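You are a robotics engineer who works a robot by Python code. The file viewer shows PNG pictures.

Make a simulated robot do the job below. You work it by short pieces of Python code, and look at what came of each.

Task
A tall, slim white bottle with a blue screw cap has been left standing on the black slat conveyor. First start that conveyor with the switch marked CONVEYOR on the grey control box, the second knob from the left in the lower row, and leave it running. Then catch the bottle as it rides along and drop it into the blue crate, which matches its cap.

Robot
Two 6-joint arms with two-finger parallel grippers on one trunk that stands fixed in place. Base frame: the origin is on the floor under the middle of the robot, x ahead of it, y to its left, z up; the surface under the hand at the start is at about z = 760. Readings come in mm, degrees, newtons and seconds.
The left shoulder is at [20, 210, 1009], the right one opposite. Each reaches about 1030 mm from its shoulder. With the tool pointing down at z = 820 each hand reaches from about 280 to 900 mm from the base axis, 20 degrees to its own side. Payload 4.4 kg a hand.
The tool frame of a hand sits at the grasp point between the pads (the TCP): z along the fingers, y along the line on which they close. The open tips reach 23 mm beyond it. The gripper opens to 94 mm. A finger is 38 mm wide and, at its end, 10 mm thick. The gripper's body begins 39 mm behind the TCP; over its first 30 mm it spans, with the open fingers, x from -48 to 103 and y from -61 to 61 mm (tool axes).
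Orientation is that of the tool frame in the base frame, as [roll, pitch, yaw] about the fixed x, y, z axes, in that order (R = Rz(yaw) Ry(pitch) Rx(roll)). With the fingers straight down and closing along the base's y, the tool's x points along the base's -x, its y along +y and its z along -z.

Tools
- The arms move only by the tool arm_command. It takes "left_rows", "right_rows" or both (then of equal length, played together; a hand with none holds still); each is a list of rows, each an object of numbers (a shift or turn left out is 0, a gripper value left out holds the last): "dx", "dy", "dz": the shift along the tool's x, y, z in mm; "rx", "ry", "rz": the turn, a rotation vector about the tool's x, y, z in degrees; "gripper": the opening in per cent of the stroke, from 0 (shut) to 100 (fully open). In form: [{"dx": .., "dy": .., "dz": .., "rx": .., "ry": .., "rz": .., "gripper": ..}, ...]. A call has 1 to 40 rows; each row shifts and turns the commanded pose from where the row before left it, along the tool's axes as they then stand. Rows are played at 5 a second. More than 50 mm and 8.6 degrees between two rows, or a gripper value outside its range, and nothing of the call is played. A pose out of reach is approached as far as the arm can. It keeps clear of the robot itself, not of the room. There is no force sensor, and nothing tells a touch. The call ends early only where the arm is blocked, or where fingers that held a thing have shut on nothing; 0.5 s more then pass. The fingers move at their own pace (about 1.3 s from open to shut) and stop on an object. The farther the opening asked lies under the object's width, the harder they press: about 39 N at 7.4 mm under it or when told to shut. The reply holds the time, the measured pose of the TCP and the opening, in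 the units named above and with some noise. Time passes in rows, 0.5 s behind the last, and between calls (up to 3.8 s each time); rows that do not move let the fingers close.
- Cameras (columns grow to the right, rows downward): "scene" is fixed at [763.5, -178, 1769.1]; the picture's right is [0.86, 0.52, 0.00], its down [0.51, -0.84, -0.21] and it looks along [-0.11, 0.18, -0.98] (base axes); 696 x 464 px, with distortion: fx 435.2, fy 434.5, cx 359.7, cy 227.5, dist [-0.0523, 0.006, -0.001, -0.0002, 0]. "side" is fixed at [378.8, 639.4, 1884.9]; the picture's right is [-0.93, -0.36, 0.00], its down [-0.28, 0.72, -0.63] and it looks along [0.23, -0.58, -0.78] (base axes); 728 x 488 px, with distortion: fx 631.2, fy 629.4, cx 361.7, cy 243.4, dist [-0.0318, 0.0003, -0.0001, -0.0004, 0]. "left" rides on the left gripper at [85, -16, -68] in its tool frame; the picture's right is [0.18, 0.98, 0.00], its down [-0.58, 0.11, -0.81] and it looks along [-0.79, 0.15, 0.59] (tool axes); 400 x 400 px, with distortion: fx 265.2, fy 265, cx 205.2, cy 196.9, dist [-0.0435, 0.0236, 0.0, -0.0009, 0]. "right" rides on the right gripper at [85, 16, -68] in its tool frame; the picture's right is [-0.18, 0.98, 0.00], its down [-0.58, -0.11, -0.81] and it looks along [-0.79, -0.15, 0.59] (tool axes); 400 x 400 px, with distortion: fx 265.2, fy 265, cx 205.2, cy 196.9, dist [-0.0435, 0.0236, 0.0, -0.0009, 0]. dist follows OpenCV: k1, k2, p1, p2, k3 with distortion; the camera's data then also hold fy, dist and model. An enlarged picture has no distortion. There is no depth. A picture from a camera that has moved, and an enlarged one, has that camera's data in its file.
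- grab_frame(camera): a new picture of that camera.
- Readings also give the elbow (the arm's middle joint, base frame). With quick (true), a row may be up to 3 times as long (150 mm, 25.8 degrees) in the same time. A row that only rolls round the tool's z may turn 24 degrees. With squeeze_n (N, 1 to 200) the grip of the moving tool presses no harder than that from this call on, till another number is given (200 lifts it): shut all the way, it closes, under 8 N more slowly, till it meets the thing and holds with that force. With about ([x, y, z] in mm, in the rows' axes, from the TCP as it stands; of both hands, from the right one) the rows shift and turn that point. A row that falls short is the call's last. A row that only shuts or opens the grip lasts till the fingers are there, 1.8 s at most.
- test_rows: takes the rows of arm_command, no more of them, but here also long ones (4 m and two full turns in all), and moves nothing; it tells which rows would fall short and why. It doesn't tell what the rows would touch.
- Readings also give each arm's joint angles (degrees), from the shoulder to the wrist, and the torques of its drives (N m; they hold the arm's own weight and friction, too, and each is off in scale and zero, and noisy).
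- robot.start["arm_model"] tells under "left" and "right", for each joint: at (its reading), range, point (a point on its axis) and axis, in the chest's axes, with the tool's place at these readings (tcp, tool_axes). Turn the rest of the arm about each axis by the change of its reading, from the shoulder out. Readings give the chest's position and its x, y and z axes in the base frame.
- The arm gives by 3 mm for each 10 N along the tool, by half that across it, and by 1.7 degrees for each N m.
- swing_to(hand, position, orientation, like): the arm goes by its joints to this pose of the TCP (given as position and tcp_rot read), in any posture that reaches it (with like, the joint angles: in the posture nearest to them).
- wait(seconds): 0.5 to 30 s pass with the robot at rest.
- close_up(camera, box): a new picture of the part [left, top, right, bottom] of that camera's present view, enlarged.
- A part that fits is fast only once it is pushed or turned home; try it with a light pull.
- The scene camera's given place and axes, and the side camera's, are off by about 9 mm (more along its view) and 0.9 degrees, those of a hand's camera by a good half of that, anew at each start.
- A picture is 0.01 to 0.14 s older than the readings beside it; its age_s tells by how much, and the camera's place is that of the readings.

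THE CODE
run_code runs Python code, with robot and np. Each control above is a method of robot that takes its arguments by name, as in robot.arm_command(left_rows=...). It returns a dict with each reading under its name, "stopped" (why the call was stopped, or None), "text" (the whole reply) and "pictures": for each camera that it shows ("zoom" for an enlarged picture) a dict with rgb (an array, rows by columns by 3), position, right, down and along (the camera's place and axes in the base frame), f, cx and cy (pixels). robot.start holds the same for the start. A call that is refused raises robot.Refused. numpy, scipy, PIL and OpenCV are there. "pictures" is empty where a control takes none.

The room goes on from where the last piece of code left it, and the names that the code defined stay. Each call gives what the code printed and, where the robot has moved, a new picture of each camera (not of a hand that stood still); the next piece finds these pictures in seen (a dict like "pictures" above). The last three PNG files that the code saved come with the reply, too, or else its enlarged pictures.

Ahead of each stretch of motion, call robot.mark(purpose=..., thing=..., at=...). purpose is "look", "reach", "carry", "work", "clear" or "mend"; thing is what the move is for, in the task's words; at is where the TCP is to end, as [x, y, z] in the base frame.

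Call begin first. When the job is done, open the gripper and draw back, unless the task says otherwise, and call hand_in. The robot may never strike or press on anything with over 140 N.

Request:
begin()

```text
The code runs in /workdir/runs/start0.
t: 0.0
left_position: [523.1, 259.7, 1099.3]
left_tcp_rot: [180.0, -0.1, 180.0]
left_gripper_width: 94.1
left_joint angles: [-12.6, 15.6, 0.0, 111.9, -22.9, 59.1, 25.6]
left_joint torques: [-7.38, -17.08, 2.36, -9.38, -1.11, -0.04, -0.21]
left_elbow: [181.8, 324.4, 1433.9]
right_position: [685.0, -231.6, 1158.4]
right_tcp_rot: [-180.0, 0.0, -180.0]
right_gripper_width: 93.9
right_joint angles: [-13.5, 34.1, 0.0, 73.5, -19.9, 78.1, 18.6]
right_joint torques: [-10.47, -29.09, -0.54, -9.99, -1.07, -0.13, -0.08]
right_elbow: [307.6, -268.9, 1375.6]
chest position: [-0.5, -0.2, 1007.7]
chest axes: [[1.0, 0.0, 0.0], [0.0, 1.0, 0.0], [0.0, 0.0, 1.0]]
at 0 s; pictures: scene, right, left, side
```

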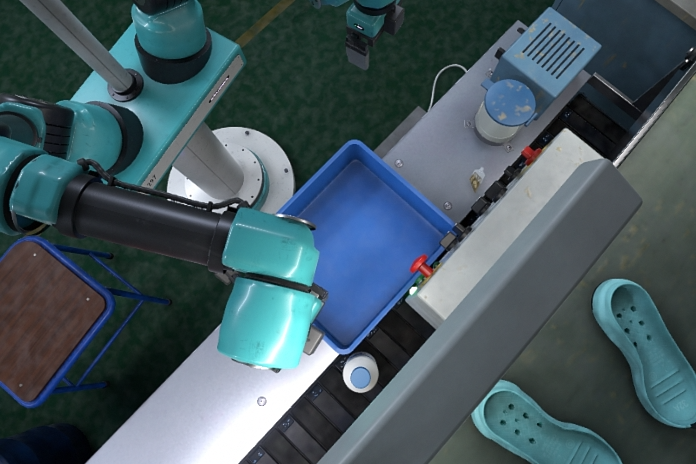

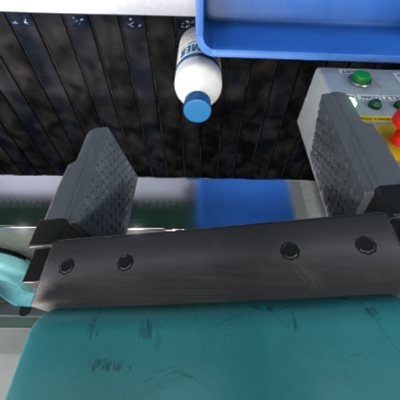

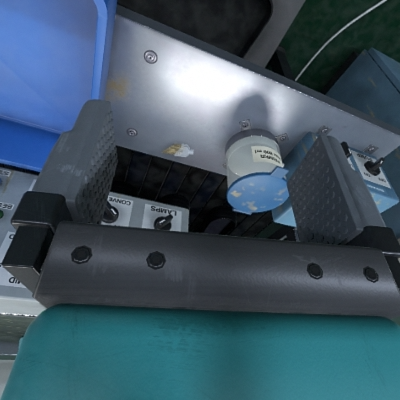

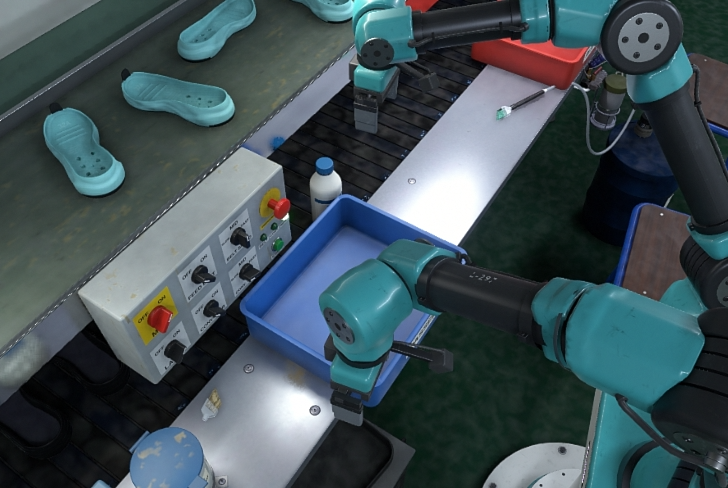

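```python
import json
print({k:v for k,v in robot.start.items() if k not in('pictures','text')})
from PIL import Image
def sv(p,name): Image.fromarray(p['rgb']).save(name)
z1=robot.close_up(camera='side',box=[120,170,320,390]); print(z1['text'])
z2=robot.close_up(camera='side',box=[170,255,270,355])
z3=robot.close_up(camera='scene',box=[390,130,570,310])
for k,z in zip('123',(z1,z2,z3)):
    p=z['pictures']['zoom']; print({a:b for a,b in p.items() if a!='rgb'},p['rgb'].shape); sv(p,f'z{k}.png')
```

```text
{'stopped': None, 't': 0.0, 'left_position': [523.1, 259.7, 1099.3], 'left_tcp_rot': [180.0, -0.1, 180.0], 'left_gripper_width': 94.1, 'left_joint angles': [-12.6, 15.6, 0.0, 111.9, -22.9, 59.1, 25.6], 'left_joint torques': [-7.38, -17.08, 2.36, -9.38, -1.11, -0.04, -0.21], 'left_elbow': [181.8, 324.4, 1433.9], 'right_position': [685.0, -231.6, 1158.4], 'right_tcp_rot': [-180.0, 0.0, -180.0], 'right_gripper_width': 93.9, 'right_joint angles': [-13.5, 34.1, 0.0, 73.5, -19.9, 78.1, 18.6], 'right_joint torques': [-10.47, -29.09, -0.54, -9.99, -1.07, -0.13, -0.08], 'right_elbow': [307.6, -268.9, 1375.6], 'chest position': [-0.5, -0.2, 1007.7], 'chest axes': [[1.0, 0.0, 0.0], [0.0, 1.0, 0.0], [0.0, 0.0, 1.0]], 'arm_model': {'left': {'at': [-12.58, 15.64, 0.0, 111.88, -22.93, 59.12, 25.59], 'range': [[-129.0, 129.0], [-84.0, 118.0], [0.0, 0.0], [2.0, 147.0], [-164.0, 164.0], [-115.0, 115.0], [-172.0, 172.0]], 'point': [[20.0, 148.4, -167.7], [20.0, 209.6, 0.0], [56.9, 248.2, 129.7], [181.6, 326.4, 425.0], [297.7, 288.4, 396.6], [523.2, 258.6, 267.4], [523.2, 258.6, 197.4]], 'axis': [[0.0, 0.3429, 0.9394], [0.2178, 0.9168, -0.3347], [0.0, 0.0, 0.0], [0.2178, 0.9168, -0.3347], [-0.7741, 0.3711, 0.513], [0.4322, 0.9018, -0.0003], [-0.0001, 0.0004, 1.0]], 'slides': [False, False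, False, False, False, False, False], 'tcp': [523.2, 258.6, 90.4], 'tool_axes': [[-1.0, 0.0002, -0.0001], [0.0002, 1.0, -0.0004], [0.0001, -0.0004, -1.0]]}, 'right': {'at': [-13.49, 34.07, 0.0, 73.47, -19.93, 78.07, 18.62], 'range': [[-129.0, 129.0], [-84.0, 118.0], [0.0, 0.0], [2.0, 147.0], [-164.0, 164.0], [-115.0, 115.0], [-172.0, 172.0]], 'point': [[20.0, -148.4, -167.7], [20.0, -209.6, 0.0], [96.4, -232.2, 115.4], [307.7, -269.7, 366.0], [429.7, -243.4, 379.2], [685.7, -231.6, 327.1], [685.7, -231.7, 257.1]], 'axis': [[0.0, 0.3429, -0.9394], [-0.2333, 0.9134, 0.3334], [0.0, 0.0, 0.0], [-0.2333, 0.9134, 0.3334], [0.9272, 0.3123, -0.2068], [-0.3193, 0.9477, -0.0001], [-0.0001, -0.0001, -1.0]], 'slides': [False, False, False, False, False, False, False], 'tcp': [685.7, -231.7, 150.1], 'tool_axes': [[-1.0, 0.0, 0.0001], [0.0, 1.0, -0.0001], [-0.0001, -0.0001, -1.0]]}}}
2.19 times; it has an f, cx and cy of its own
{'position': array([ 378.8,  639.4, 1884.9]), 'right': array([-0.9312, -0.3644,  0.    ]), 'down': array([-0.2836,  0.7246, -0.6281]), 'along': array([ 0.2289, -0.5849, -0.7781]), 'f': 1380.5, 'cx': 675.4, 'cy': 161.7, 'age_s': 0.079} (485, 728, 3)
{'position': array([ 378.8,  639.4, 1884.9]), 'right': array([-0.9312, -0.3644,  0.    ]), 'down': array([-0.2836,  0.7246, -0.6281]), 'along': array([ 0.2289, -0.5849, -0.7781]), 'f': 3040.8, 'cx': 1048.5, 'cy': -56.1, 'age_s': 0.079} (485, 728, 3)
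{'position': array([ 763.5, -178. , 1769.1]), 'right': array([0.8558, 0.5172, 0.    ]), 'down': array([ 0.5057, -0.8367, -0.2103]), 'along': array([-0.1088,  0.18  , -0.9776]), 'f': 1093.6, 'cx': 41.6, 'cy': 248.5, 'age_s': 0.112} (460, 696, 3)
at 0 s; pictures: z1.png, z2.png, z3.png
```

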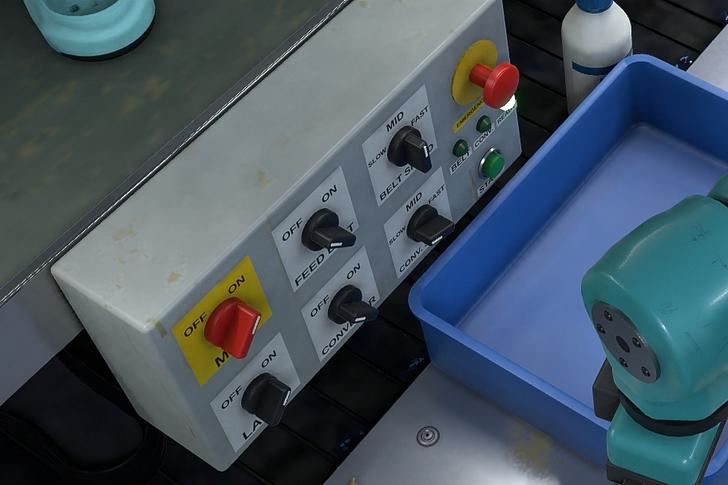

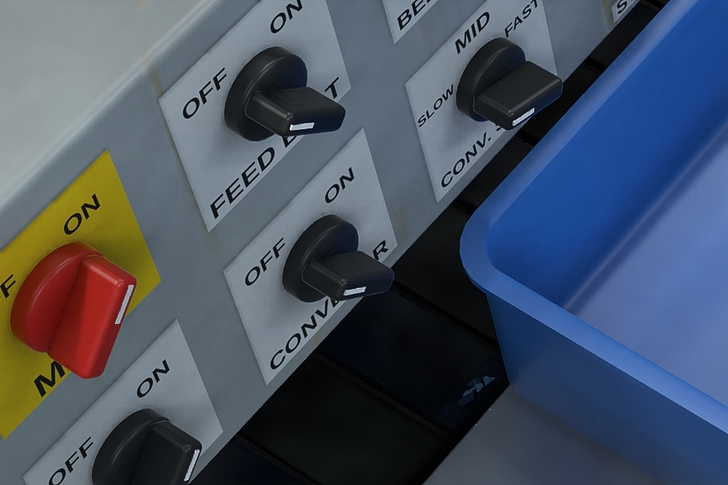

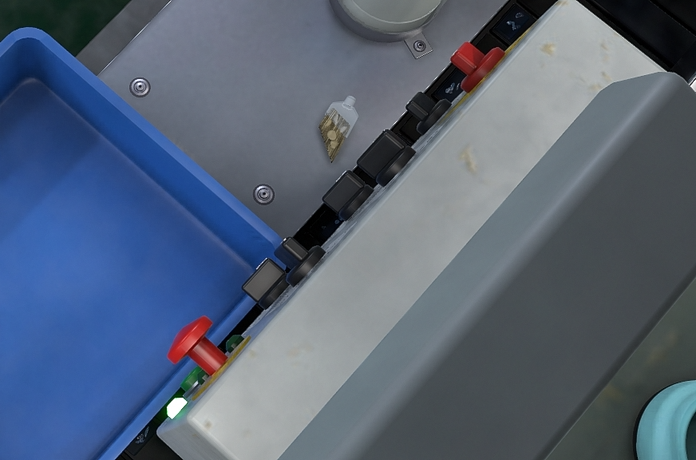

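```python
import cv2
from scipy.spatial.transform import Rotation as Rot
S=robot.start['pictures']
for k,p in S.items(): print(k,{a:b for a,b in p.items() if a!='rgb'})
def ray(p,uv):
    f=p['f']; fy=p.get('fy',f)
    K=np.array([[f,0,p['cx']],[0,fy,p['cy']],[0,0,1.]])
    d=np.array(p.get('dist',[0]*5),float)
    n=cv2.undistortPoints(np.array([[uv]],float),K,d)[0,0]
    v=n[0]*np.array(p['right'])+n[1]*np.array(p['down'])+np.array(p['along'])
    return np.array(p['position'],float),v/np.linalg.norm(v)
def proj(p,X):
    X=np.atleast_2d(np.array(X,float))-np.array(p['position'])
    c=np.stack([X@np.array(p['right']),X@np.array(p['down']),X@np.array(p['along'])],1)
    f=p['f']; fy=p.get('fy',f)
    K=np.array([[f,0,p['cx']],[0,fy,p['cy']],[0,0,1.]])
    d=np.array(p.get('dist',[0]*5),float)
    return cv2.projectPoints(c,np.zeros(3),np.zeros(3),K,d)[0][:,0]
def tri(*obs):
    A=np.zeros((3,3));b=np.zeros(3);R=[]
    for p,uv in obs:
        o,v=ray(p,uv);M=np.eye(3)-np.outer(v,v);A+=M;b+=M@o;R.append((o,M))
    X=np.linalg.solve(A,b)
    return X.round(1),[round(float(np.linalg.norm(M@(X-o))),1) for o,M in R]
def onz(p,uv,z):
    o,v=ray(p,uv);return (o+v*(z-o[2])/v[2]).round(1)
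def cu(cam,box,name=None):
    p=robot.close_up(camera=cam,box=box)['pictures']['zoom']
    if name: sv(p,name)
    return p
Z1,Z2,Z3=[z['pictures']['zoom'] for z in (z1,z2,z3)]
A1=cu('side',[270,135,420,235],'a1.png')
A2=cu('scene',[240,320,400,426],'a2.png')
A3=cu('right',[150,0,400,200],'a3.png')
```

```text
scene {'position': array([ 763.5, -178. , 1769.1]), 'right': array([0.8558, 0.5172, 0.    ]), 'down': array([ 0.5057, -0.8367, -0.2103]), 'along': array([-0.1088,  0.18  , -0.9776]), 'f': 435.2, 'cx': 359.7, 'cy': 227.5, 'fy': 434.5, 'dist': array([-0.0523,  0.006 , -0.001 , -0.0002,  0.    ]), 'model': 'radial', 'age_s': 0.112}
right {'position': array([ 601.2, -216. , 1228. ]), 'right': array([1.853e-01, 9.827e-01, 3.000e-04]), 'down': array([ 0.5811, -0.1097,  0.8064]), 'along': array([ 0.7925, -0.1492, -0.5913]), 'f': 265.2, 'cx': 205.2, 'cy': 196.9, 'fy': 265.0, 'dist': array([-0.0435,  0.0236,  0.    , -0.0009,  0.    ]), 'model': 'radial', 'age_s': 0.026}
left {'position': array([ 437.3,  242.9, 1168. ]), 'right': array([-0.1842,  0.9828, -0.0023]), 'down': array([0.5811, 0.1108, 0.8062]), 'along': array([ 0.7927,  0.1472, -0.5916]), 'f': 265.2, 'cx': 205.2, 'cy': 196.9, 'fy': 265.0, 'dist': array([-0.0435,  0.0236,  0.    , -0.0009,  0.    ]), 'model': 'radial', 'age_s': 0.055}
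side {'position': array([ 378.8,  639.4, 1884.9]), 'right': array([-0.9312, -0.3644,  0.    ]), 'down': array([-0.2836,  0.7246, -0.6281]), 'along': array([ 0.2289, -0.5849, -0.7781]), 'f': 631.2, 'cx': 361.7, 'cy': 243.4, 'fy': 629.4, 'dist': array([-0.0318,  0.0003, -0.0001, -0.0004,  0.    ]), 'model': 'radial', 'age_s': 0.079}
at 0 s; pictures: a1.png, a2.png, a3.png
```

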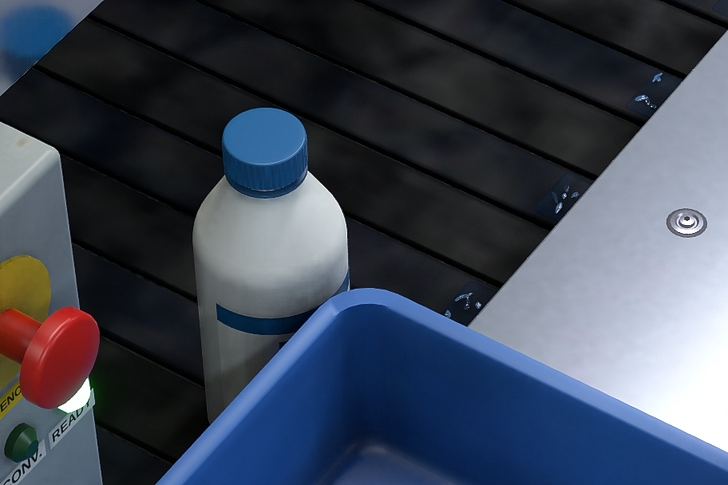

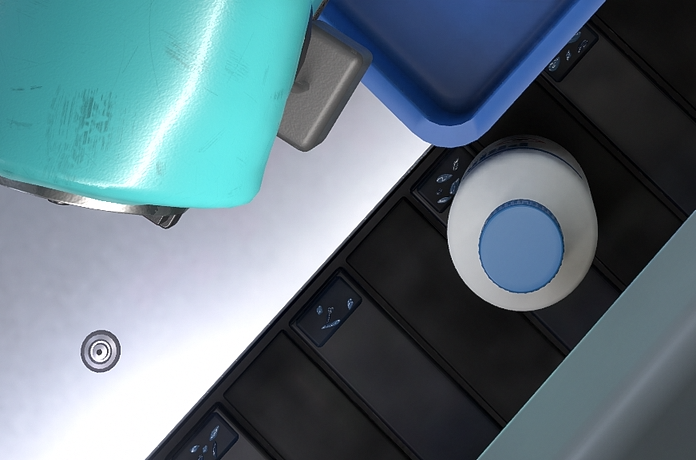

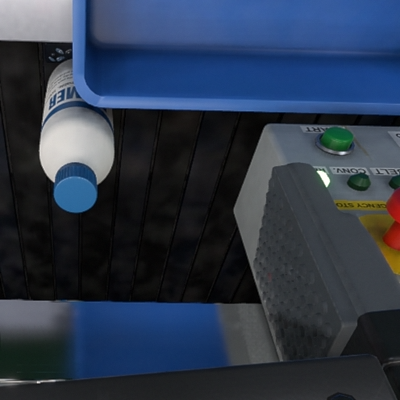

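```python
print('cap top',tri((A1,(264,136)),(A2,(521,249))), tri((A1,(264,136)),(A2,(521,249)),(A3,(75,195))))
print('screw',tri((A1,(687,221)),(A2,(101,351))))
print('screw2',tri((Z1,(428,436)),(Z3,(264,194))), tri((Z1,(428,436)),(Z3,(264,194)),(S['left'],(132,132))))
print('screw3',tri((S['side'],(315,410)),(Z3,(140,87))), tri((S['side'],(315,410)),(Z3,(140,87)),(S['left'],(151,57))))
print('estop',tri((Z1,(503,86)),(Z3,(187,337))))
print('crate corner',tri((A1,(358,291)),(A2,(445,146))))
print('crate corner2',tri((Z1,(409,298)),(Z3,(300,255))))
print('crate corner3',tri((S['side'],(374,407)),(Z3,(27,29))))
print('box top left front',tri((Z1,(146,332)),(Z3,(563,0))))
print('box top right front',tri((A1,(58,153)),(Z3,(185,420))))
B1=cu('scene',[440,160,540,227],'b1.png')
B2=cu('left',[80,150,240,260],'b2.png')
B3=cu('scene',[420,0,696,184],'b3.png')
```

```text
cap top (array([ 820.5, -267.6,  920.6]), [1.1, 1.1]) (array([ 820.3, -268.3,  918.3]), [2.1, 0.6, 1.5])
screw (array([ 668.6, -441.9,  757.2]), [1.1, 1.1])
screw2 (array([805.8, 166.8, 749. ]), [0.1, 0.1]) (array([805.6, 165.3, 751.7]), [2.5, 0.5, 2.9])
screw3 (array([647.8, 199.5, 747.3]), [0.9, 0.9]) (array([648.4, 198.2, 750.2]), [2.7, 0.8, 2.7])
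estop (array([ 799.9,  -39.7, 1013.5]), [1.7, 1.7])
crate corner (array([ 769.7, -253.2,  852.5]), [1.5, 1.5])
crate corner2 (array([849.6,  97.6, 855.2]), [4.3, 4.3])
crate corner3 (array([535.2, 175.1, 801.8]), [1.1, 1.1])
box top left front (array([ 907.3,  295.2, 1058.6]), [3.3, 3.3])
box top right front (array([ 823.4,  -95.6, 1064. ]), [2.4, 2.4])
at 0 s; pictures: b1.png, b2.png, b3.png
```

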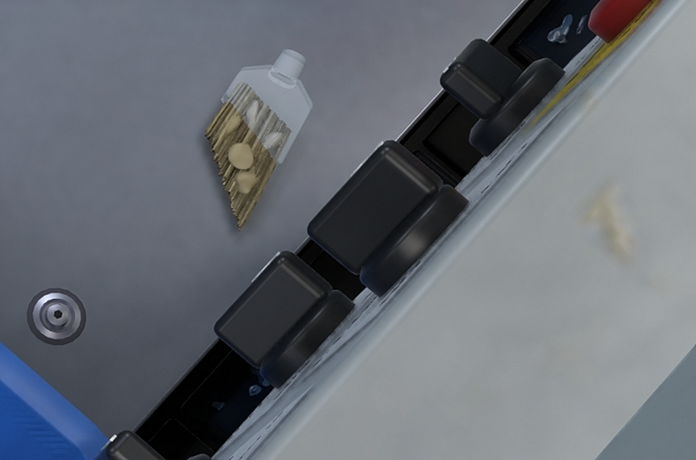

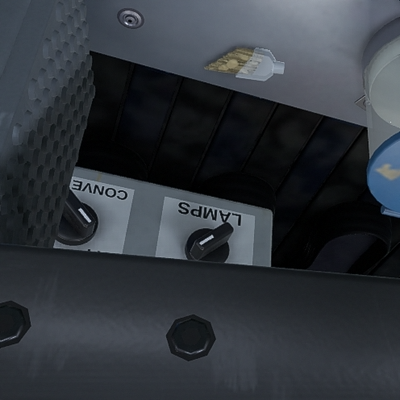

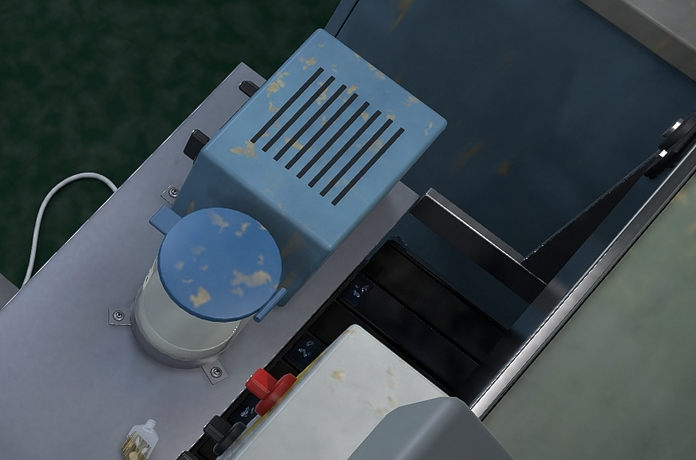

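```python
C1=cu('side',[300,0,620,214],'c1.png')
C2=cu('side',[280,230,500,440],'c2.png')
C3=cu('side',[0,0,330,220],'c3.png')
```

```text
at 0 s; pictures: c1.png, c2.png, c3.png
```

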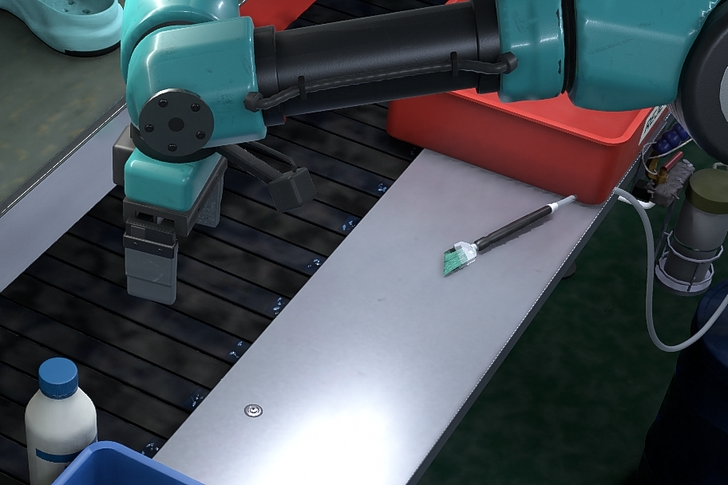

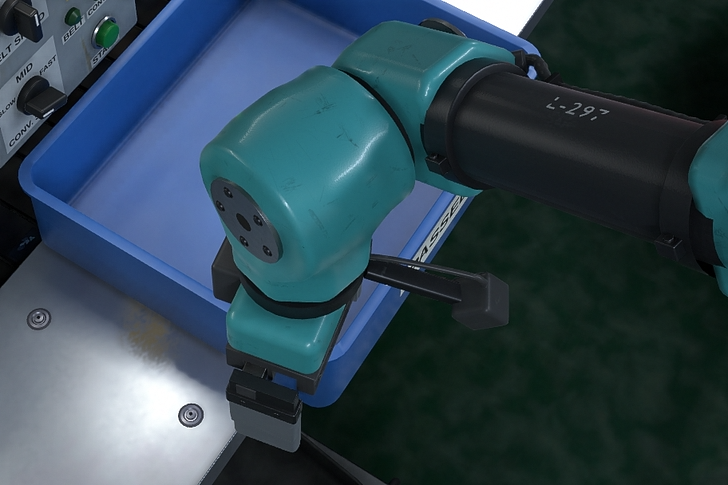

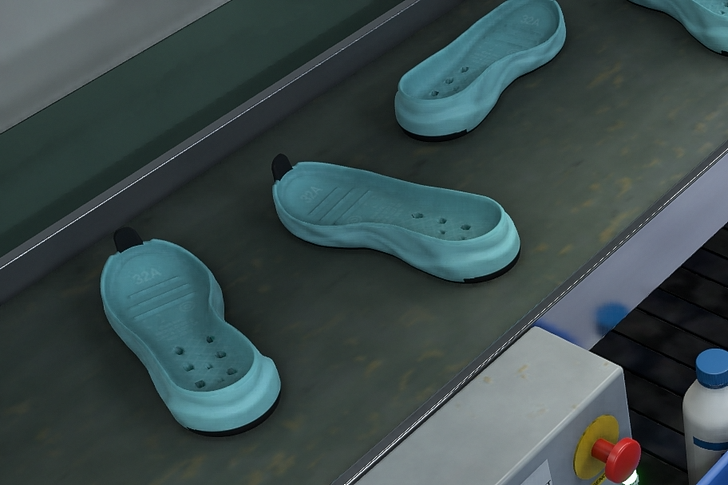

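```python
D1=cu('side',[185,285,245,335],'d1.png')
D2=cu('left',[85,185,145,245],'d2.png')
D3=cu('scene',[300,0,440,93],'d3.png')
```

```text
at 0 s; pictures: d1.png, d2.png, d3.png
```

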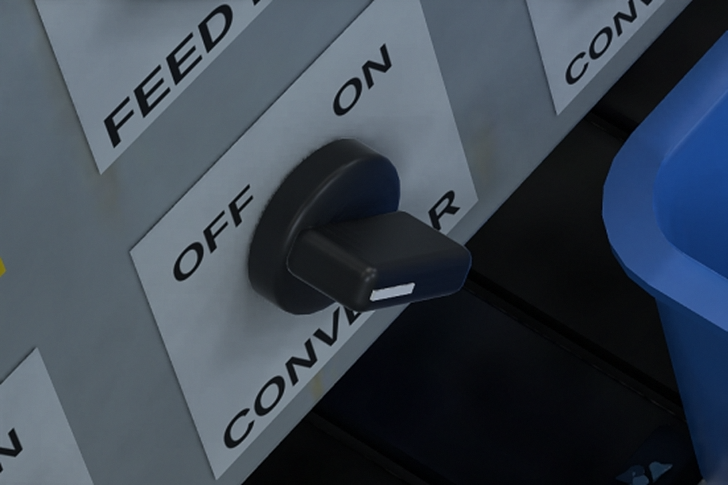

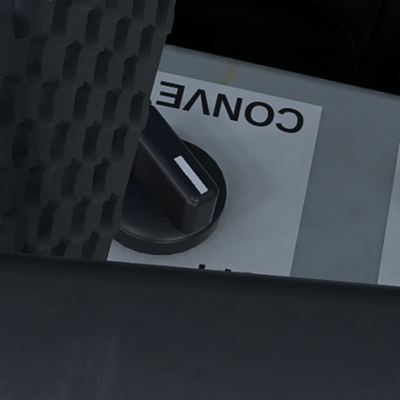

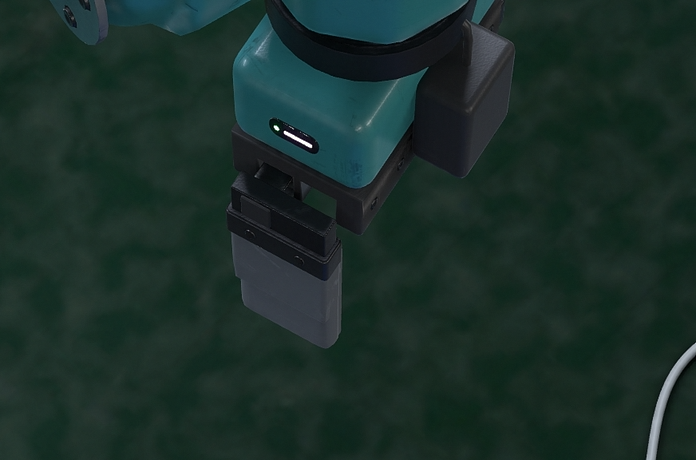

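```python
E1=cu('side',[135,310,235,390],'e1.png')
E2=cu('left',[125,180,205,260],'e2.png')
E3=cu('side',[235,180,335,265],'e3.png')
```

```text
at 0 s; pictures: e1.png, e2.png, e3.png
```

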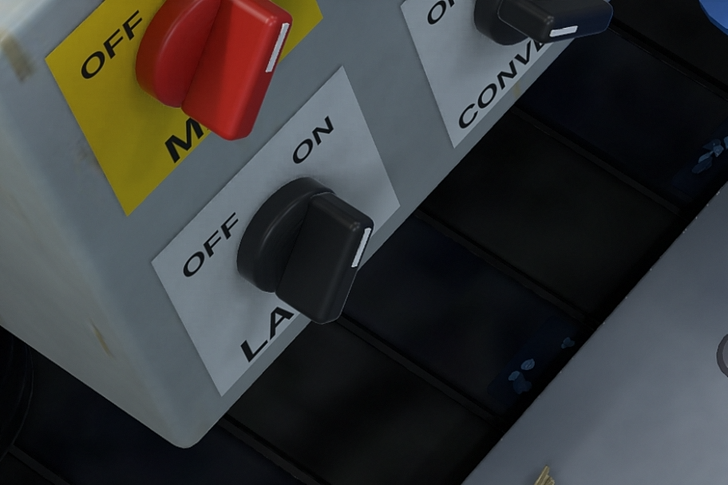

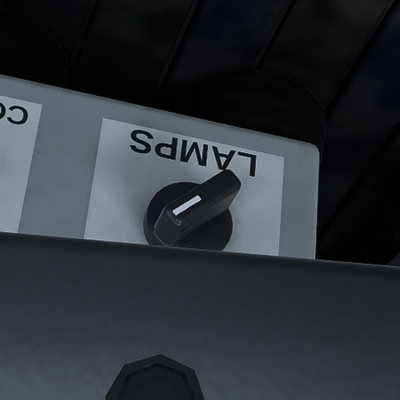

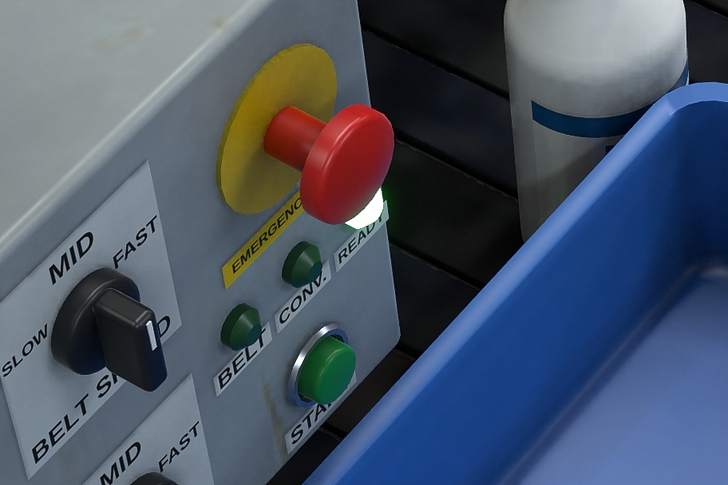

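```python
F1=cu('right',[305,50,400,145],'f1.png')
F2=cu('left',[210,105,340,235],'f2.png')
F3=cu('side',[110,380,272,488],'f3.png')
```

```text
at 0 s; pictures: f1.png, f2.png, f3.png
```

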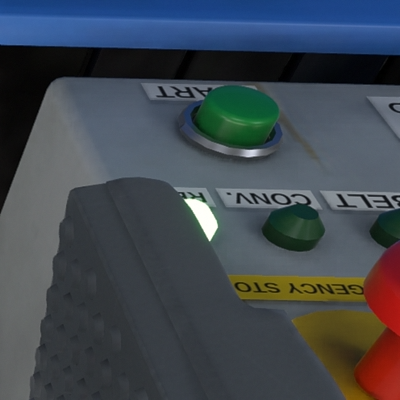

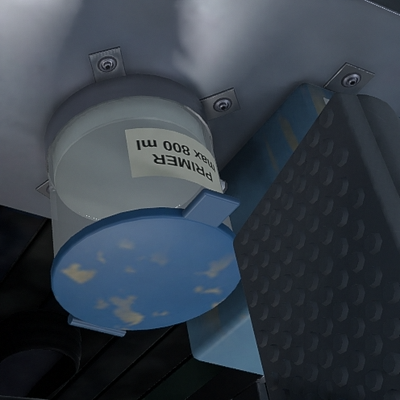

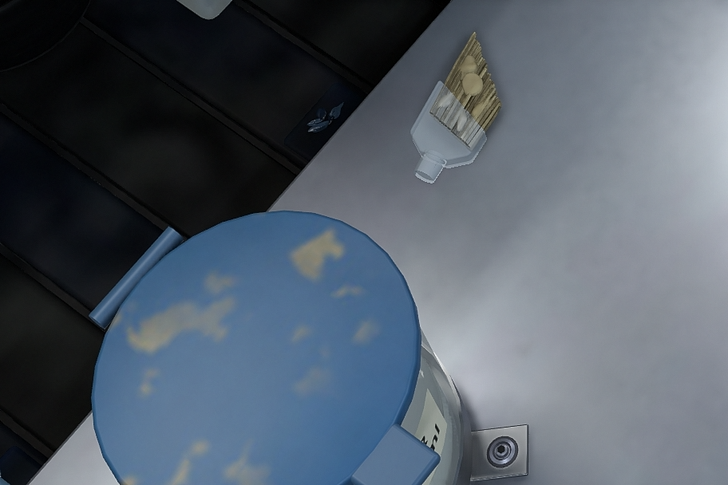

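```python
G1=cu('scene',[260,130,480,360],'g1.png')
G2=cu('scene',[390,230,480,320],'g2.png')
G3=cu('scene',[80,300,330,464],'g3.png')
```

```text
at 0 s; pictures: g1.png, g2.png, g3.png
```

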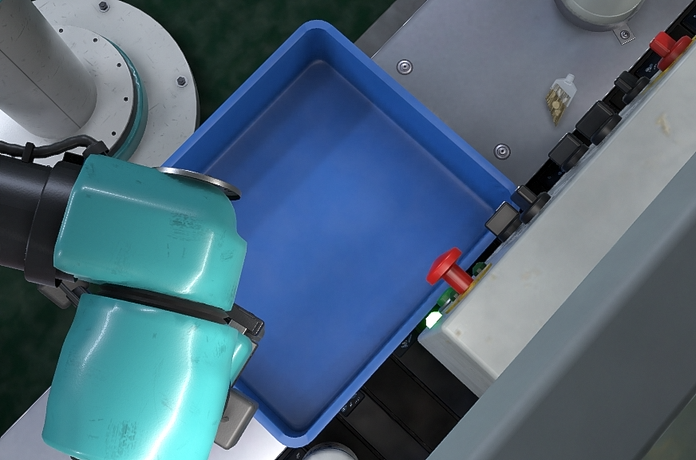

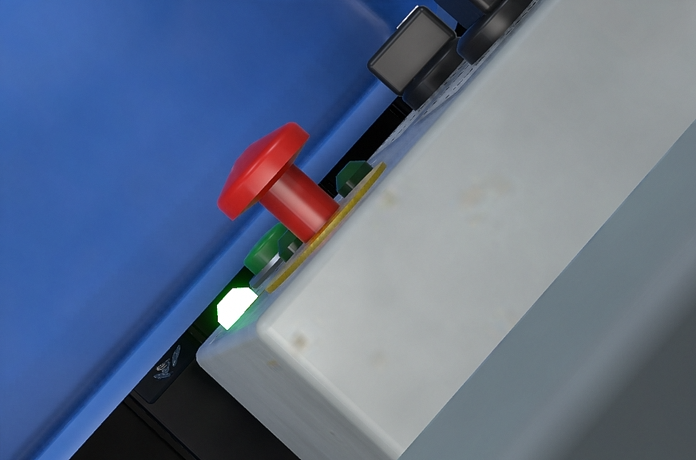

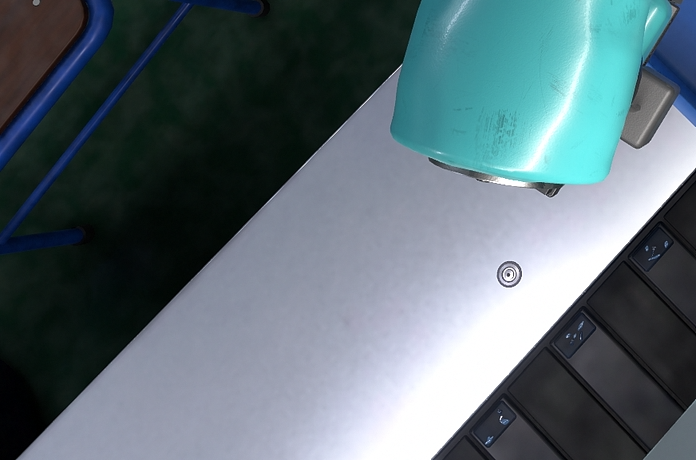

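```python
from scipy.optimize import least_squares
L=S['left'];Rr=S['right']
obs={
'cap':[('side',A1,(264,136)),('scene',A2,(521,249)),('right',A3,(75,195))],
's1':[('side',A1,(687,221)),('scene',A2,(101,351))],
's2':[('side',C2,(39,318)),('scene',B1,(57,316)),('left',B2,(130,18))],
's3':[('side',C2,(191,415)),('scene',Z3,(140,87)),('left',L,(151,57))],
'convLL':[('side',D1,(218,479)),('left',D2,(322,106))],
'convmark':[('side',D1,(392,292)),('left',D2,(191,175))],
'lampLL':[('side',E1,(221,395)),('left',E2,(284,157))],
'lampLR':[('side',E1,(400,205)),('left',E2,(103,118))],
'lampmark':[('side',E1,(362,247)),('left',E2,(187,206))],
'pots1':[('side',F3,(502,449)),('left',F2,(107,65)),('scene',B3,(119,316))],
'motors':[('left',F2,(351,80)),('scene',B3,(172,192))],
'brushtip':[('side',F3,(474,33)),('scene',B1,(240,231)),('left',B2,(205,67))],
'lidspot':[('side',F3,(316,255)),('scene',B3,(201,297)),('left',F2,(78,273))],
'start':[('side',E3,(339,372)),('right',F1,(241,102))],
'convlab':[('side',E3,(277,332)),('right',F1,(311,191))],
'convlamp':[('side',E3,(315,270)),('right',F1,(305,211))],
'beltlamp':[('side',E3,(253,334)),('scene',G2,(345,165))],
'bsmark':[('side',E3,(152,335)),('scene',G2,(407,16))],
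}
known=[('scene',D3,(287,329),[523.1,202.7,1076.3]),('side',C2,(267,442),[523.1,316.7,1076.3]),('side',C1,(151,300),[685,-174.6,1135.4])]
am=robot.start['arm_model'];ch=np.array([0,0,1009.])
lines=[('side',C2,(245,221),np.array(am['left']['point'][5])+ch,np.array(am['left']['axis'][5])),
       ('side',C1,(176,124),np.array(am['right']['point'][5])+ch,np.array(am['right']['axis'][5])),
       ('side',S['side'],(643,37),np.array(am['right']['point'][3])+ch,np.array(am['right']['axis'][3]))]
cams=['scene','side','left','right']
def adj(p,c):
    q={k:v for k,v in p.items()};R=Rot.from_rotvec(np.radians(c[3:])).as_matrix()
    q['position']=np.array(p['position'])+c[:3]
    for k in('right','down','along'): q[k]=R@np.array(p[k])
    return q
names=list(obs)
X0=np.array([tri(*[(p,uv) for c,p,uv in obs[n]])[0] for n in names])
def res(x,verbose=False):
    C={c:x[6*i:6*i+6] for i,c in enumerate(cams)}
    X=x[24:24+3*len(names)].reshape(-1,3);s=x[24+3*len(names):]
    r=[]
    def e(c,p,uv,P):
        q=adj(p,C[c]);d=np.linalg.norm(np.array(P)-q['position'])
        return (proj(q,P)[0]-uv)/p['f']*d
    for n,P in zip(names,X):
        for c,p,uv in obs[n]:
            r+=list(e(c,p,uv,P)/0.7)
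            if verbose: print(n,c,e(c,p,uv,P).round(1),P.round(1))
    for c,p,uv,P in known:
        r+=list(e(c,p,uv,P)/1.5)
        if verbose: print('known',e(c,p,uv,P).round(1))
    for (c,p,uv,P,a),si in zip(lines,s):
        r+=list(e(c,p,uv,P+si*a)/2)
        if verbose: print('line',e(c,p,uv,P+si*a).round(1),si)
    for c in cams:
        sp,sr=(6,0.55) if c in('scene','side') else (3,0.32)
        r+=list(C[c][:3]/sp)+list(C[c][3:]/sr)
    zs=np.array([X[names.index(n)][2] for n in('s1','s2','s3')])
    r+=list((zs-zs.mean())/0.5)+[(zs.mean()-761)/6]
    r+=[(X[names.index('convLL')][2]-X[names.index('lampLL')][2])/0.5]
    return np.array(r)
x0=np.concatenate([np.zeros(24),X0.ravel(),[60,60,60]])
so=least_squares(res,x0);res(so.x,True)
CAL={c:so.x[6*i:6*i+6] for i,c in enumerate(cams)};print({c:v.round(2) for c,v in CAL.items()},so.cost)
PTS=dict(zip(names,so.x[24:24+3*len(names)].reshape(-1,3)))
```

```text
cap side [-1.1  0.5] [ 817.6 -271.8  924.9]
cap scene [-1.3 -0.2] [ 817.6 -271.8  924.9]
cap right [-0.1  0.4] [ 817.6 -271.8  924.9]
s1 side [ 0.1 -0.5] [ 664.5 -449.5  760.8]
s1 scene [ 0.1 -0.3] [ 664.5 -449.5  760.8]
s2 side [0.1 0.2] [800.4 160.1 761. ]
s2 scene [-0.2  0.4] [800.4 160.1 761. ]
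s2 left [0.3 0.2] [800.4 160.1 761. ]
s3 side [-0.4  0.1] [643.8 193.8 761. ]
s3 scene [ 0.  -0.1] [643.8 193.8 761. ]
s3 left [-0.3 -0.3] [643.8 193.8 761. ]
convLL side [-0.1  0. ] [874.2 178.6 873.7]
convLL left [-0.1 -0.2] [874.2 178.6 873.7]
convmark side [-0.  0.] [840.3 154.1 922.9]
convmark left [-0.  0.] [840.3 154.1 922.9]
lampLL side [0.1 0.2] [895.2 276.2 873.6]
lampLL left [-0.1  0.3] [895.2 276.2 873.6]
lampLR side [-0.   0.1] [879.3 202.2 873.9]
lampLR left [-0.  0.] [879.3 202.2 873.9]
lampmark side [-0.   0.1] [857.9 239.  923.1]
lampmark left [-0.1  0.1] [857.9 239.  923.1]
pots1 side [-0.1 -0. ] [741.7 374.8 762.8]
pots1 left [-0.  -0.1] [741.7 374.8 762.8]
pots1 scene [-0.  -0.1] [741.7 374.8 762.8]
motors left [0.1 0. ] [722.3 530.  765.8]
motors scene [-0.   0.1] [722.3 530.  765.8]
brushtip side [ 0.  -0.1] [841.1 221.2 762.6]
brushtip scene [ 0.2 -0.1] [841.1 221.2 762.6]
brushtip left [-0.1 -0.2] [841.1 221.2 762.6]
lidspot side [-0.7 -0.1] [801.9 365.1 883.8]
lidspot scene [-1.   0.3] [801.9 365.1 883.8]
lidspot left [0.4 0.2] [801.9 365.1 883.8]
start side [-0. -0.] [817.8 -50.7 896.3]
start right [-0. -0.] [817.8 -50.7 896.3]
convlab side [-0.1 -0.1] [831.4 -37.1 928. ]
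convlab right [ 0.  -0.1] [831.4 -37.1 928. ]
convlamp side [-0.1 -0.1] [820.7 -50.3 950.8]
convlamp right [ 0.  -0.1] [820.7 -50.3 950.8]
beltlamp side [-1.6 -0. ] [827.  -13.8 955.1]
beltlamp scene [-1.6 -0.1] [827.  -13.8 955.1]
bsmark side [5.2 0.2] [ 822.    36.  1012.7]
bsmark scene [5.1 0.3] [ 822.    36.  1012.7]
known [-4.8 -0.5]
known [-2.1  0.2]
known [-1.6 -0.4]
line [-1.1 -1.4] 37.866455438938644
line [-1.9 -0.1] 111.80167035127911
line [ 1.  -1.1] 57.16340500177708
{'scene': array([13.79,  7.7 , 12.04, -0.68,  1.02,  0.14]), 'side': array([ 1.16, -9.93, -5.59, -0.1 , -0.06, -0.21]), 'left': array([-3.48, -2.14,  4.39,  0.  , -0.08, -0.11]), 'right': array([ 0.87, -2.8 ,  1.74, -0.35, -0.13,  0.14])} 88.30885591223135
at 0 s; pictures: none, as the robot has not moved
```

```python
del obs['bsmark'];del obs['beltlamp']
names=list(obs)
X0=np.array([tri(*[(p,uv) for c,p,uv in obs[n]])[0] for n in names])
x0=np.concatenate([np.zeros(24),X0.ravel(),[60,60,60]])
so=least_squares(res,x0);res(so.x,True)
CAL={c:so.x[6*i:6*i+6] for i,c in enumerate(cams)};print({c:v.round(2) for c,v in CAL.items()},so.cost)
PTS=dict(zip(names,so.x[24:24+3*len(names)].reshape(-1,3)))
def sc(p): return adj(p,CAL['scene'])
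def sd(p): return adj(p,CAL['side'])
d=PTS['lampLL']-PTS['convlab'];th=np.arctan2(d[0],d[1]);print('angle',np.degrees(th))
d2=PTS['s2']-PTS['s1'];print(np.degrees(np.arctan2(d2[0],d2[1])))
U=np.array([np.sin(th),np.cos(th),0]);N=np.array([np.cos(th),-np.sin(th),0]);Zv=np.array([0,0,1.])
BM=np.stack([N,U,Zv],1)
def tob(X): return (np.array(X)@BM).round(1)
def frb(b): return BM@np.array(b,float)
for n in names: print(n,tob(PTS[n]))
def rect(p,o,ex,ey,w,h,s):
    xs,ys=np.meshgrid(np.arange(int(w*s))/s,np.arange(int(h*s))/s)
    P=o+xs[...,None]*ex+ys[...,None]*ey
    uv=proj(p,P.reshape(-1,3)).reshape(xs.shape+(2,)).astype(np.float32)
    return cv2.remap(p['rgb'],uv[...,0],uv[...,1],cv2.INTER_CUBIC)
npan=tob(PTS['convLL'])[0]
im=rect(sd(Z1),frb([npan,500,1080]),-U,-Zv,440,240,2.2);Image.fromarray(im).save('r1.png')
im=rect(sd(D1),frb([tob(PTS['convmark'])[0],380,965]),-U,-Zv,100,100,7);Image.fromarray(np.clip(im*1.8,0,255).astype(np.uint8)).save('r2.png')
im=rect(sc(B1),frb([850,380,915]),-U,-N,100,100,7);Image.fromarray(np.clip(im*1.8,0,255).astype(np.uint8)).save('r3.png')
```

```text
cap side [0.5 0.1] [ 816.2 -270.3  925.4]
cap scene [ 0.4 -0. ] [ 816.2 -270.3  925.4]
cap right [-0.1  0.2] [ 816.2 -270.3  925.4]
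s1 side [-0.3  0.1] [ 664.  -446.5  760.3]
s1 scene [-0.3  0. ] [ 664.  -446.5  760.3]
s2 side [0.2 0. ] [800.7 162.1 760.3]
s2 scene [-0.1  0.3] [800.7 162.1 760.3]
s2 left [0.3 0.1] [800.7 162.1 760.3]
s3 side [-0.4 -0.1] [644.1 195.7 760.2]
s3 scene [ 0.  -0.4] [644.1 195.7 760.2]
s3 left [-0.3 -0.2] [644.1 195.7 760.2]
convLL side [-0.1  0. ] [875.1 180.5 873. ]
convLL left [-0.1 -0.1] [875.1 180.5 873. ]
convmark side [ 0. -0.] [841.4 155.6 922.1]
convmark left [ 0. -0.] [841.4 155.6 922.1]
lampLL side [0.1 0.2] [896.3 278.3 873. ]
lampLL left [-0.2  0.3] [896.3 278.3 873. ]
lampLR side [-0.  0.] [880.3 204.1 873.2]
lampLR left [-0.  0.] [880.3 204.1 873.2]
lampmark side [-0.   0.1] [859.1 240.8 922.5]
lampmark left [-0.1  0.1] [859.1 240.8 922.5]
pots1 side [-0.1  0. ] [742.3 377.3 762.1]
pots1 left [-0. -0.] [742.3 377.3 762.1]
pots1 scene [-0.1 -0. ] [742.3 377.3 762.1]
motors left [0.1 0.1] [723.1 533.5 764.8]
motors scene [-0.1  0.1] [723.1 533.5 764.8]
brushtip side [ 0.1 -0.2] [841.6 223.4 761.9]
brushtip scene [ 0.3 -0.1] [841.6 223.4 761.9]
brushtip left [-0.  -0.3] [841.6 223.4 761.9]
lidspot side [ 0.3 -0.1] [801.8 367.1 883.9]
lidspot scene [0.1 0.3] [801.8 367.1 883.9]
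lidspot left [0.4 0.2] [801.8 367.1 883.9]
start side [0. 0.] [818.4 -49.2 895.5]
start right [0. 0.] [818.4 -49.2 895.5]
convlab side [-0.1 -0.1] [832.2 -35.6 927.2]
convlab right [ 0.  -0.1] [832.2 -35.6 927.2]
convlamp side [-0. -0.] [821.4 -48.9 950.1]
convlamp right [ 0. -0.] [821.4 -48.9 950.1]
known [-1.4 -0.8]
known [-0.5 -0.7]
known [-0.3 -0.7]
line [-0.3 -0.4] 39.40411044750199
line [-0.1 -0. ] 111.07217539242929
line [ 0.5 -0.6] 53.42551451849325
{'scene': array([ 0.05,  2.01,  9.27, -0.27,  0.27,  0.02]), 'side': array([ 4.37, -9.06, -1.51,  0.03,  0.11, -0.24]), 'left': array([-3.61, -1.3 ,  4.71,  0.13, -0.06, -0.05]), 'right': array([ 0.87, -2.01,  1.14, -0.18, -0.1 ,  0.  ])} 9.01525871010033
angle 11.547479090634688
12.662707626095393
cap [ 853.8 -101.5  925.4]
s1 [ 739.9 -304.5  760.3]
s2 [752.1 319.1 760.3]
s3 [591.9 320.6 760.2]
convLL [821.3 352.  873. ]
convmark [793.2 320.9 922.1]
lampLL [822.4 452.  873. ]
lampLR [821.7 376.2 873.2]
lampmark [793.5 407.9 922.5]
pots1 [651.7 518.2 762.1]
motors [601.6 667.4 764.8]
brushtip [779.9 387.3 761.9]
lidspot [712.1 520.2 883.9]
start [811.7 115.7 895.5]
convlab [822.4 131.7 927.2]
convlamp [814.6 116.5 950.1]
at 0 s; pictures: r1.png, r2.png, r3.png
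```

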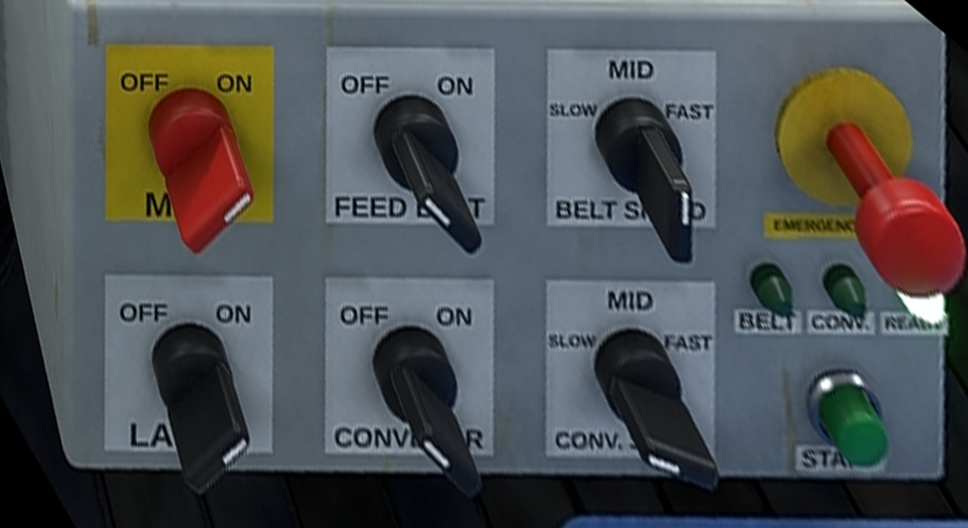

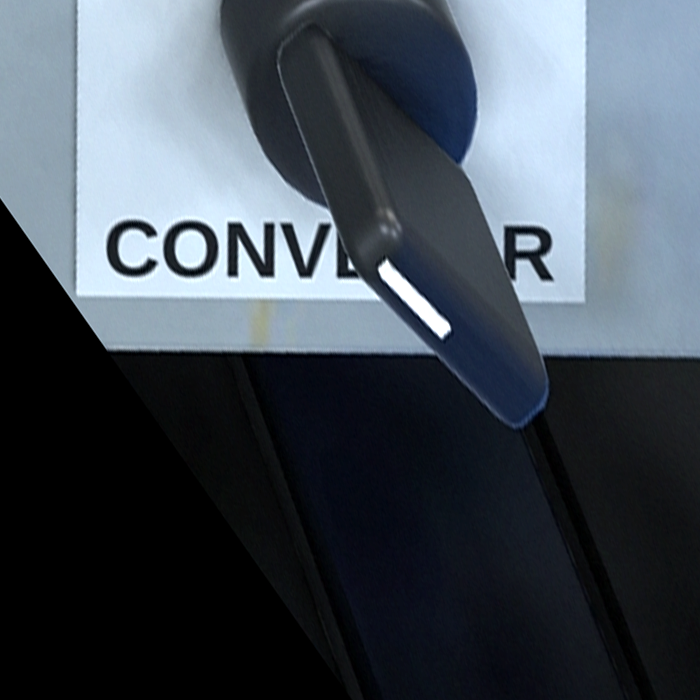

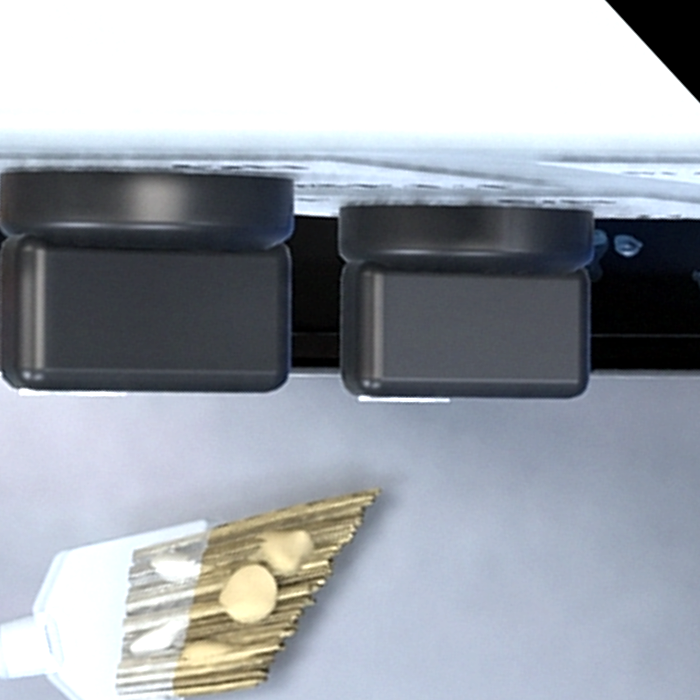

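```python
KNOB=frb([793.3,314.2,914.5]);print('knob face',KNOB)
# direction of conveyor edge
e=[onz(sc(A2),(147,459),760),onz(sc(A2),(430,146),760),onz(sc(B1),(520,2),760),onz(sd(C1),(424,149),760),onz(sd(A1),(470,325),760),onz(sd(F3),(449,0),760),onz(sd(F3),(30,484),760)]
e=np.array(e);print(e);k=np.polyfit(e[:,1],e[:,0],1);print(np.degrees(np.arctan(k[0])),e[:,0]-np.polyval(k,e[:,1]))
th=np.arctan(k[0]);U=np.array([np.sin(th),np.cos(th),0]);N=np.array([np.cos(th),-np.sin(th),0]);BM=np.stack([N,U,Zv],1)
print('edge',tob(e));print('knob',tob(KNOB),'cap',tob(PTS['cap']))
def nz(*ob):
    A=[];b=[]
    for p,uv in ob:
        o,v=ray(p,uv);o=o@BM;v=v@BM;n=np.array([v[2],-v[0]]);A.append(n);b.append(n@o[[0,2]])
    return np.linalg.lstsq(np.array(A),np.array(b),rcond=None)[0].round(1)
def onn(p,uv,n):
    o,v=ray(p,uv);return tob(o+v*(n-o@N)/(v@N))
rl=nz((sd(C3),(727,146)),(sc(B3),(484,420)));print('rail top',rl, nz((sd(C3),(727,146)),(sc(B3),(471,407))),nz((sd(C3),(727,146)),(adj(A3,CAL['right']),(40,381))))
print('rail bottom',nz((sd(C3),(727,215)),(adj(A3,CAL['right']),(100,301))))
print('box back top',tob(onz(sd(C3),(535,326),1065)))
print('crate corner',tob(tri((sd(A1),(358,291)),(sc(A2),(445,146)))[0]))
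print('crate far rim',nz((sd(E3),(500,272)),(sc(G1),(380,369))))
print('crate near rim',nz((sd(C2),(375,343)),(sc(G1),(230,97))))
for nm,p,uvs in (('scene',sc(G1),[(316,19),(230,97),(420,107),(380,369),(262,425),(297,447)]),('side',sd(C2),[(20,175),(130,260),(480,25),(535,50)])):
    for uv in uvs: print(nm,uv,tob(onz(p,uv,860)))
print('floor',[tob(onz(sc(G1),uv,763)) for uv in[(318,60),(295,428)]],tob(onz(sd(A1),(372,440),763)))
print('red crate',tob(onz(sd(C1),(395,138),760)),tob(onz(sd(C1),(600,204),760)),'brush',tob(onz(sd(C1),(445,272),763)),tob(onz(sd(C1),(572,198),765)))
cb=tob(PTS['cap'])
def circ(p,im,c,r,col):
    a=np.linspace(0,2*np.pi,60);P=np.array(c)+np.stack([r*np.cos(a),r*np.sin(a),0*a],1)
    cv2.polylines(im,[(proj(p,P)*16).astype(np.int32)],True,col,1,cv2.LINE_AA,4)
A4=cu('right',[140,10,260,130])
for nm,p in(('o1',sd(A1)),('o2',sc(A2)),('o3',adj(A4,CAL['right']))):
    im=p['rgb'].copy()
    for z,r in((925.4,19),(906,19),(875,34),(757,34)): circ(p,im,[*PTS['cap'][:2],z],r,(255,0,0))
    Image.fromarray(im).save(nm+'.png')
```

```text
knob face [840.13946409 149.03761568 914.5       ]
[[ 713.9 -477.8  760. ]
 [ 757.2 -269.2  760. ]
 [ 887.9  353.   760. ]
 [ 604.8 -989.5  760. ]
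 [ 742.2 -338.8  760. ]
 [ 860.6  212.9  760. ]
 [ 910.   456.   760. ]]
11.926824575108537 [ 0.66457208 -0.09635152 -0.81872286 -0.35309521 -0.39529552  1.47348901
 -0.47459597]
edge [[ 797.2 -319.9  760. ]
 [ 796.5 -106.9  760. ]
 [ 795.8  528.9  760. ]
 [ 796.2 -843.1  760. ]
 [ 796.2 -178.1  760. ]
 [ 798.   386.2  760. ]
 [ 796.1  634.2  760. ]]
knob [791.2 319.4 914.5] cap [854.4 -95.8 925.4]
rail top [ 935.5 1062.1] [ 918.8 1082. ] [ 936.1 1061.4]
rail bottom [946.8 965.5]
box back top [ 923.5   69.4 1065. ]
crate corner [801.7 -92.2 858.2]
crate far rim [813.2 854.8]
crate near rim [480.5 830.9]
scene (316, 19) [496.3 265.2 860. ]
scene (230, 97) [489.8 131.9 860. ]
scene (420, 107) [652.8 267.8 860. ]
scene (380, 369) [813.1  26.1 860. ]
scene (262, 425) [762.4 -98.8 860. ]
scene (297, 447) [803.7 -89.9 860. ]
side (20, 175) [803.7 262.6 860. ]
side (130, 260) [677. 277. 860.]
side (480, 25) [557.9 -91.7 860. ]
side (535, 50) [502.6 -93.1 860. ]
floor [array([505.3, 256.7, 763. ]), array([789.9, -84.4, 763. ])] [793.6 -86.6 763. ]
red crate [ 839.6 -844.1  760. ] [ 556.6 -860.1  760. ] brush [ 663.9 -627.3  763. ] [ 589.7 -845.3  765. ]
at 0 s; pictures: o1.png, o2.png, o3.png
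```

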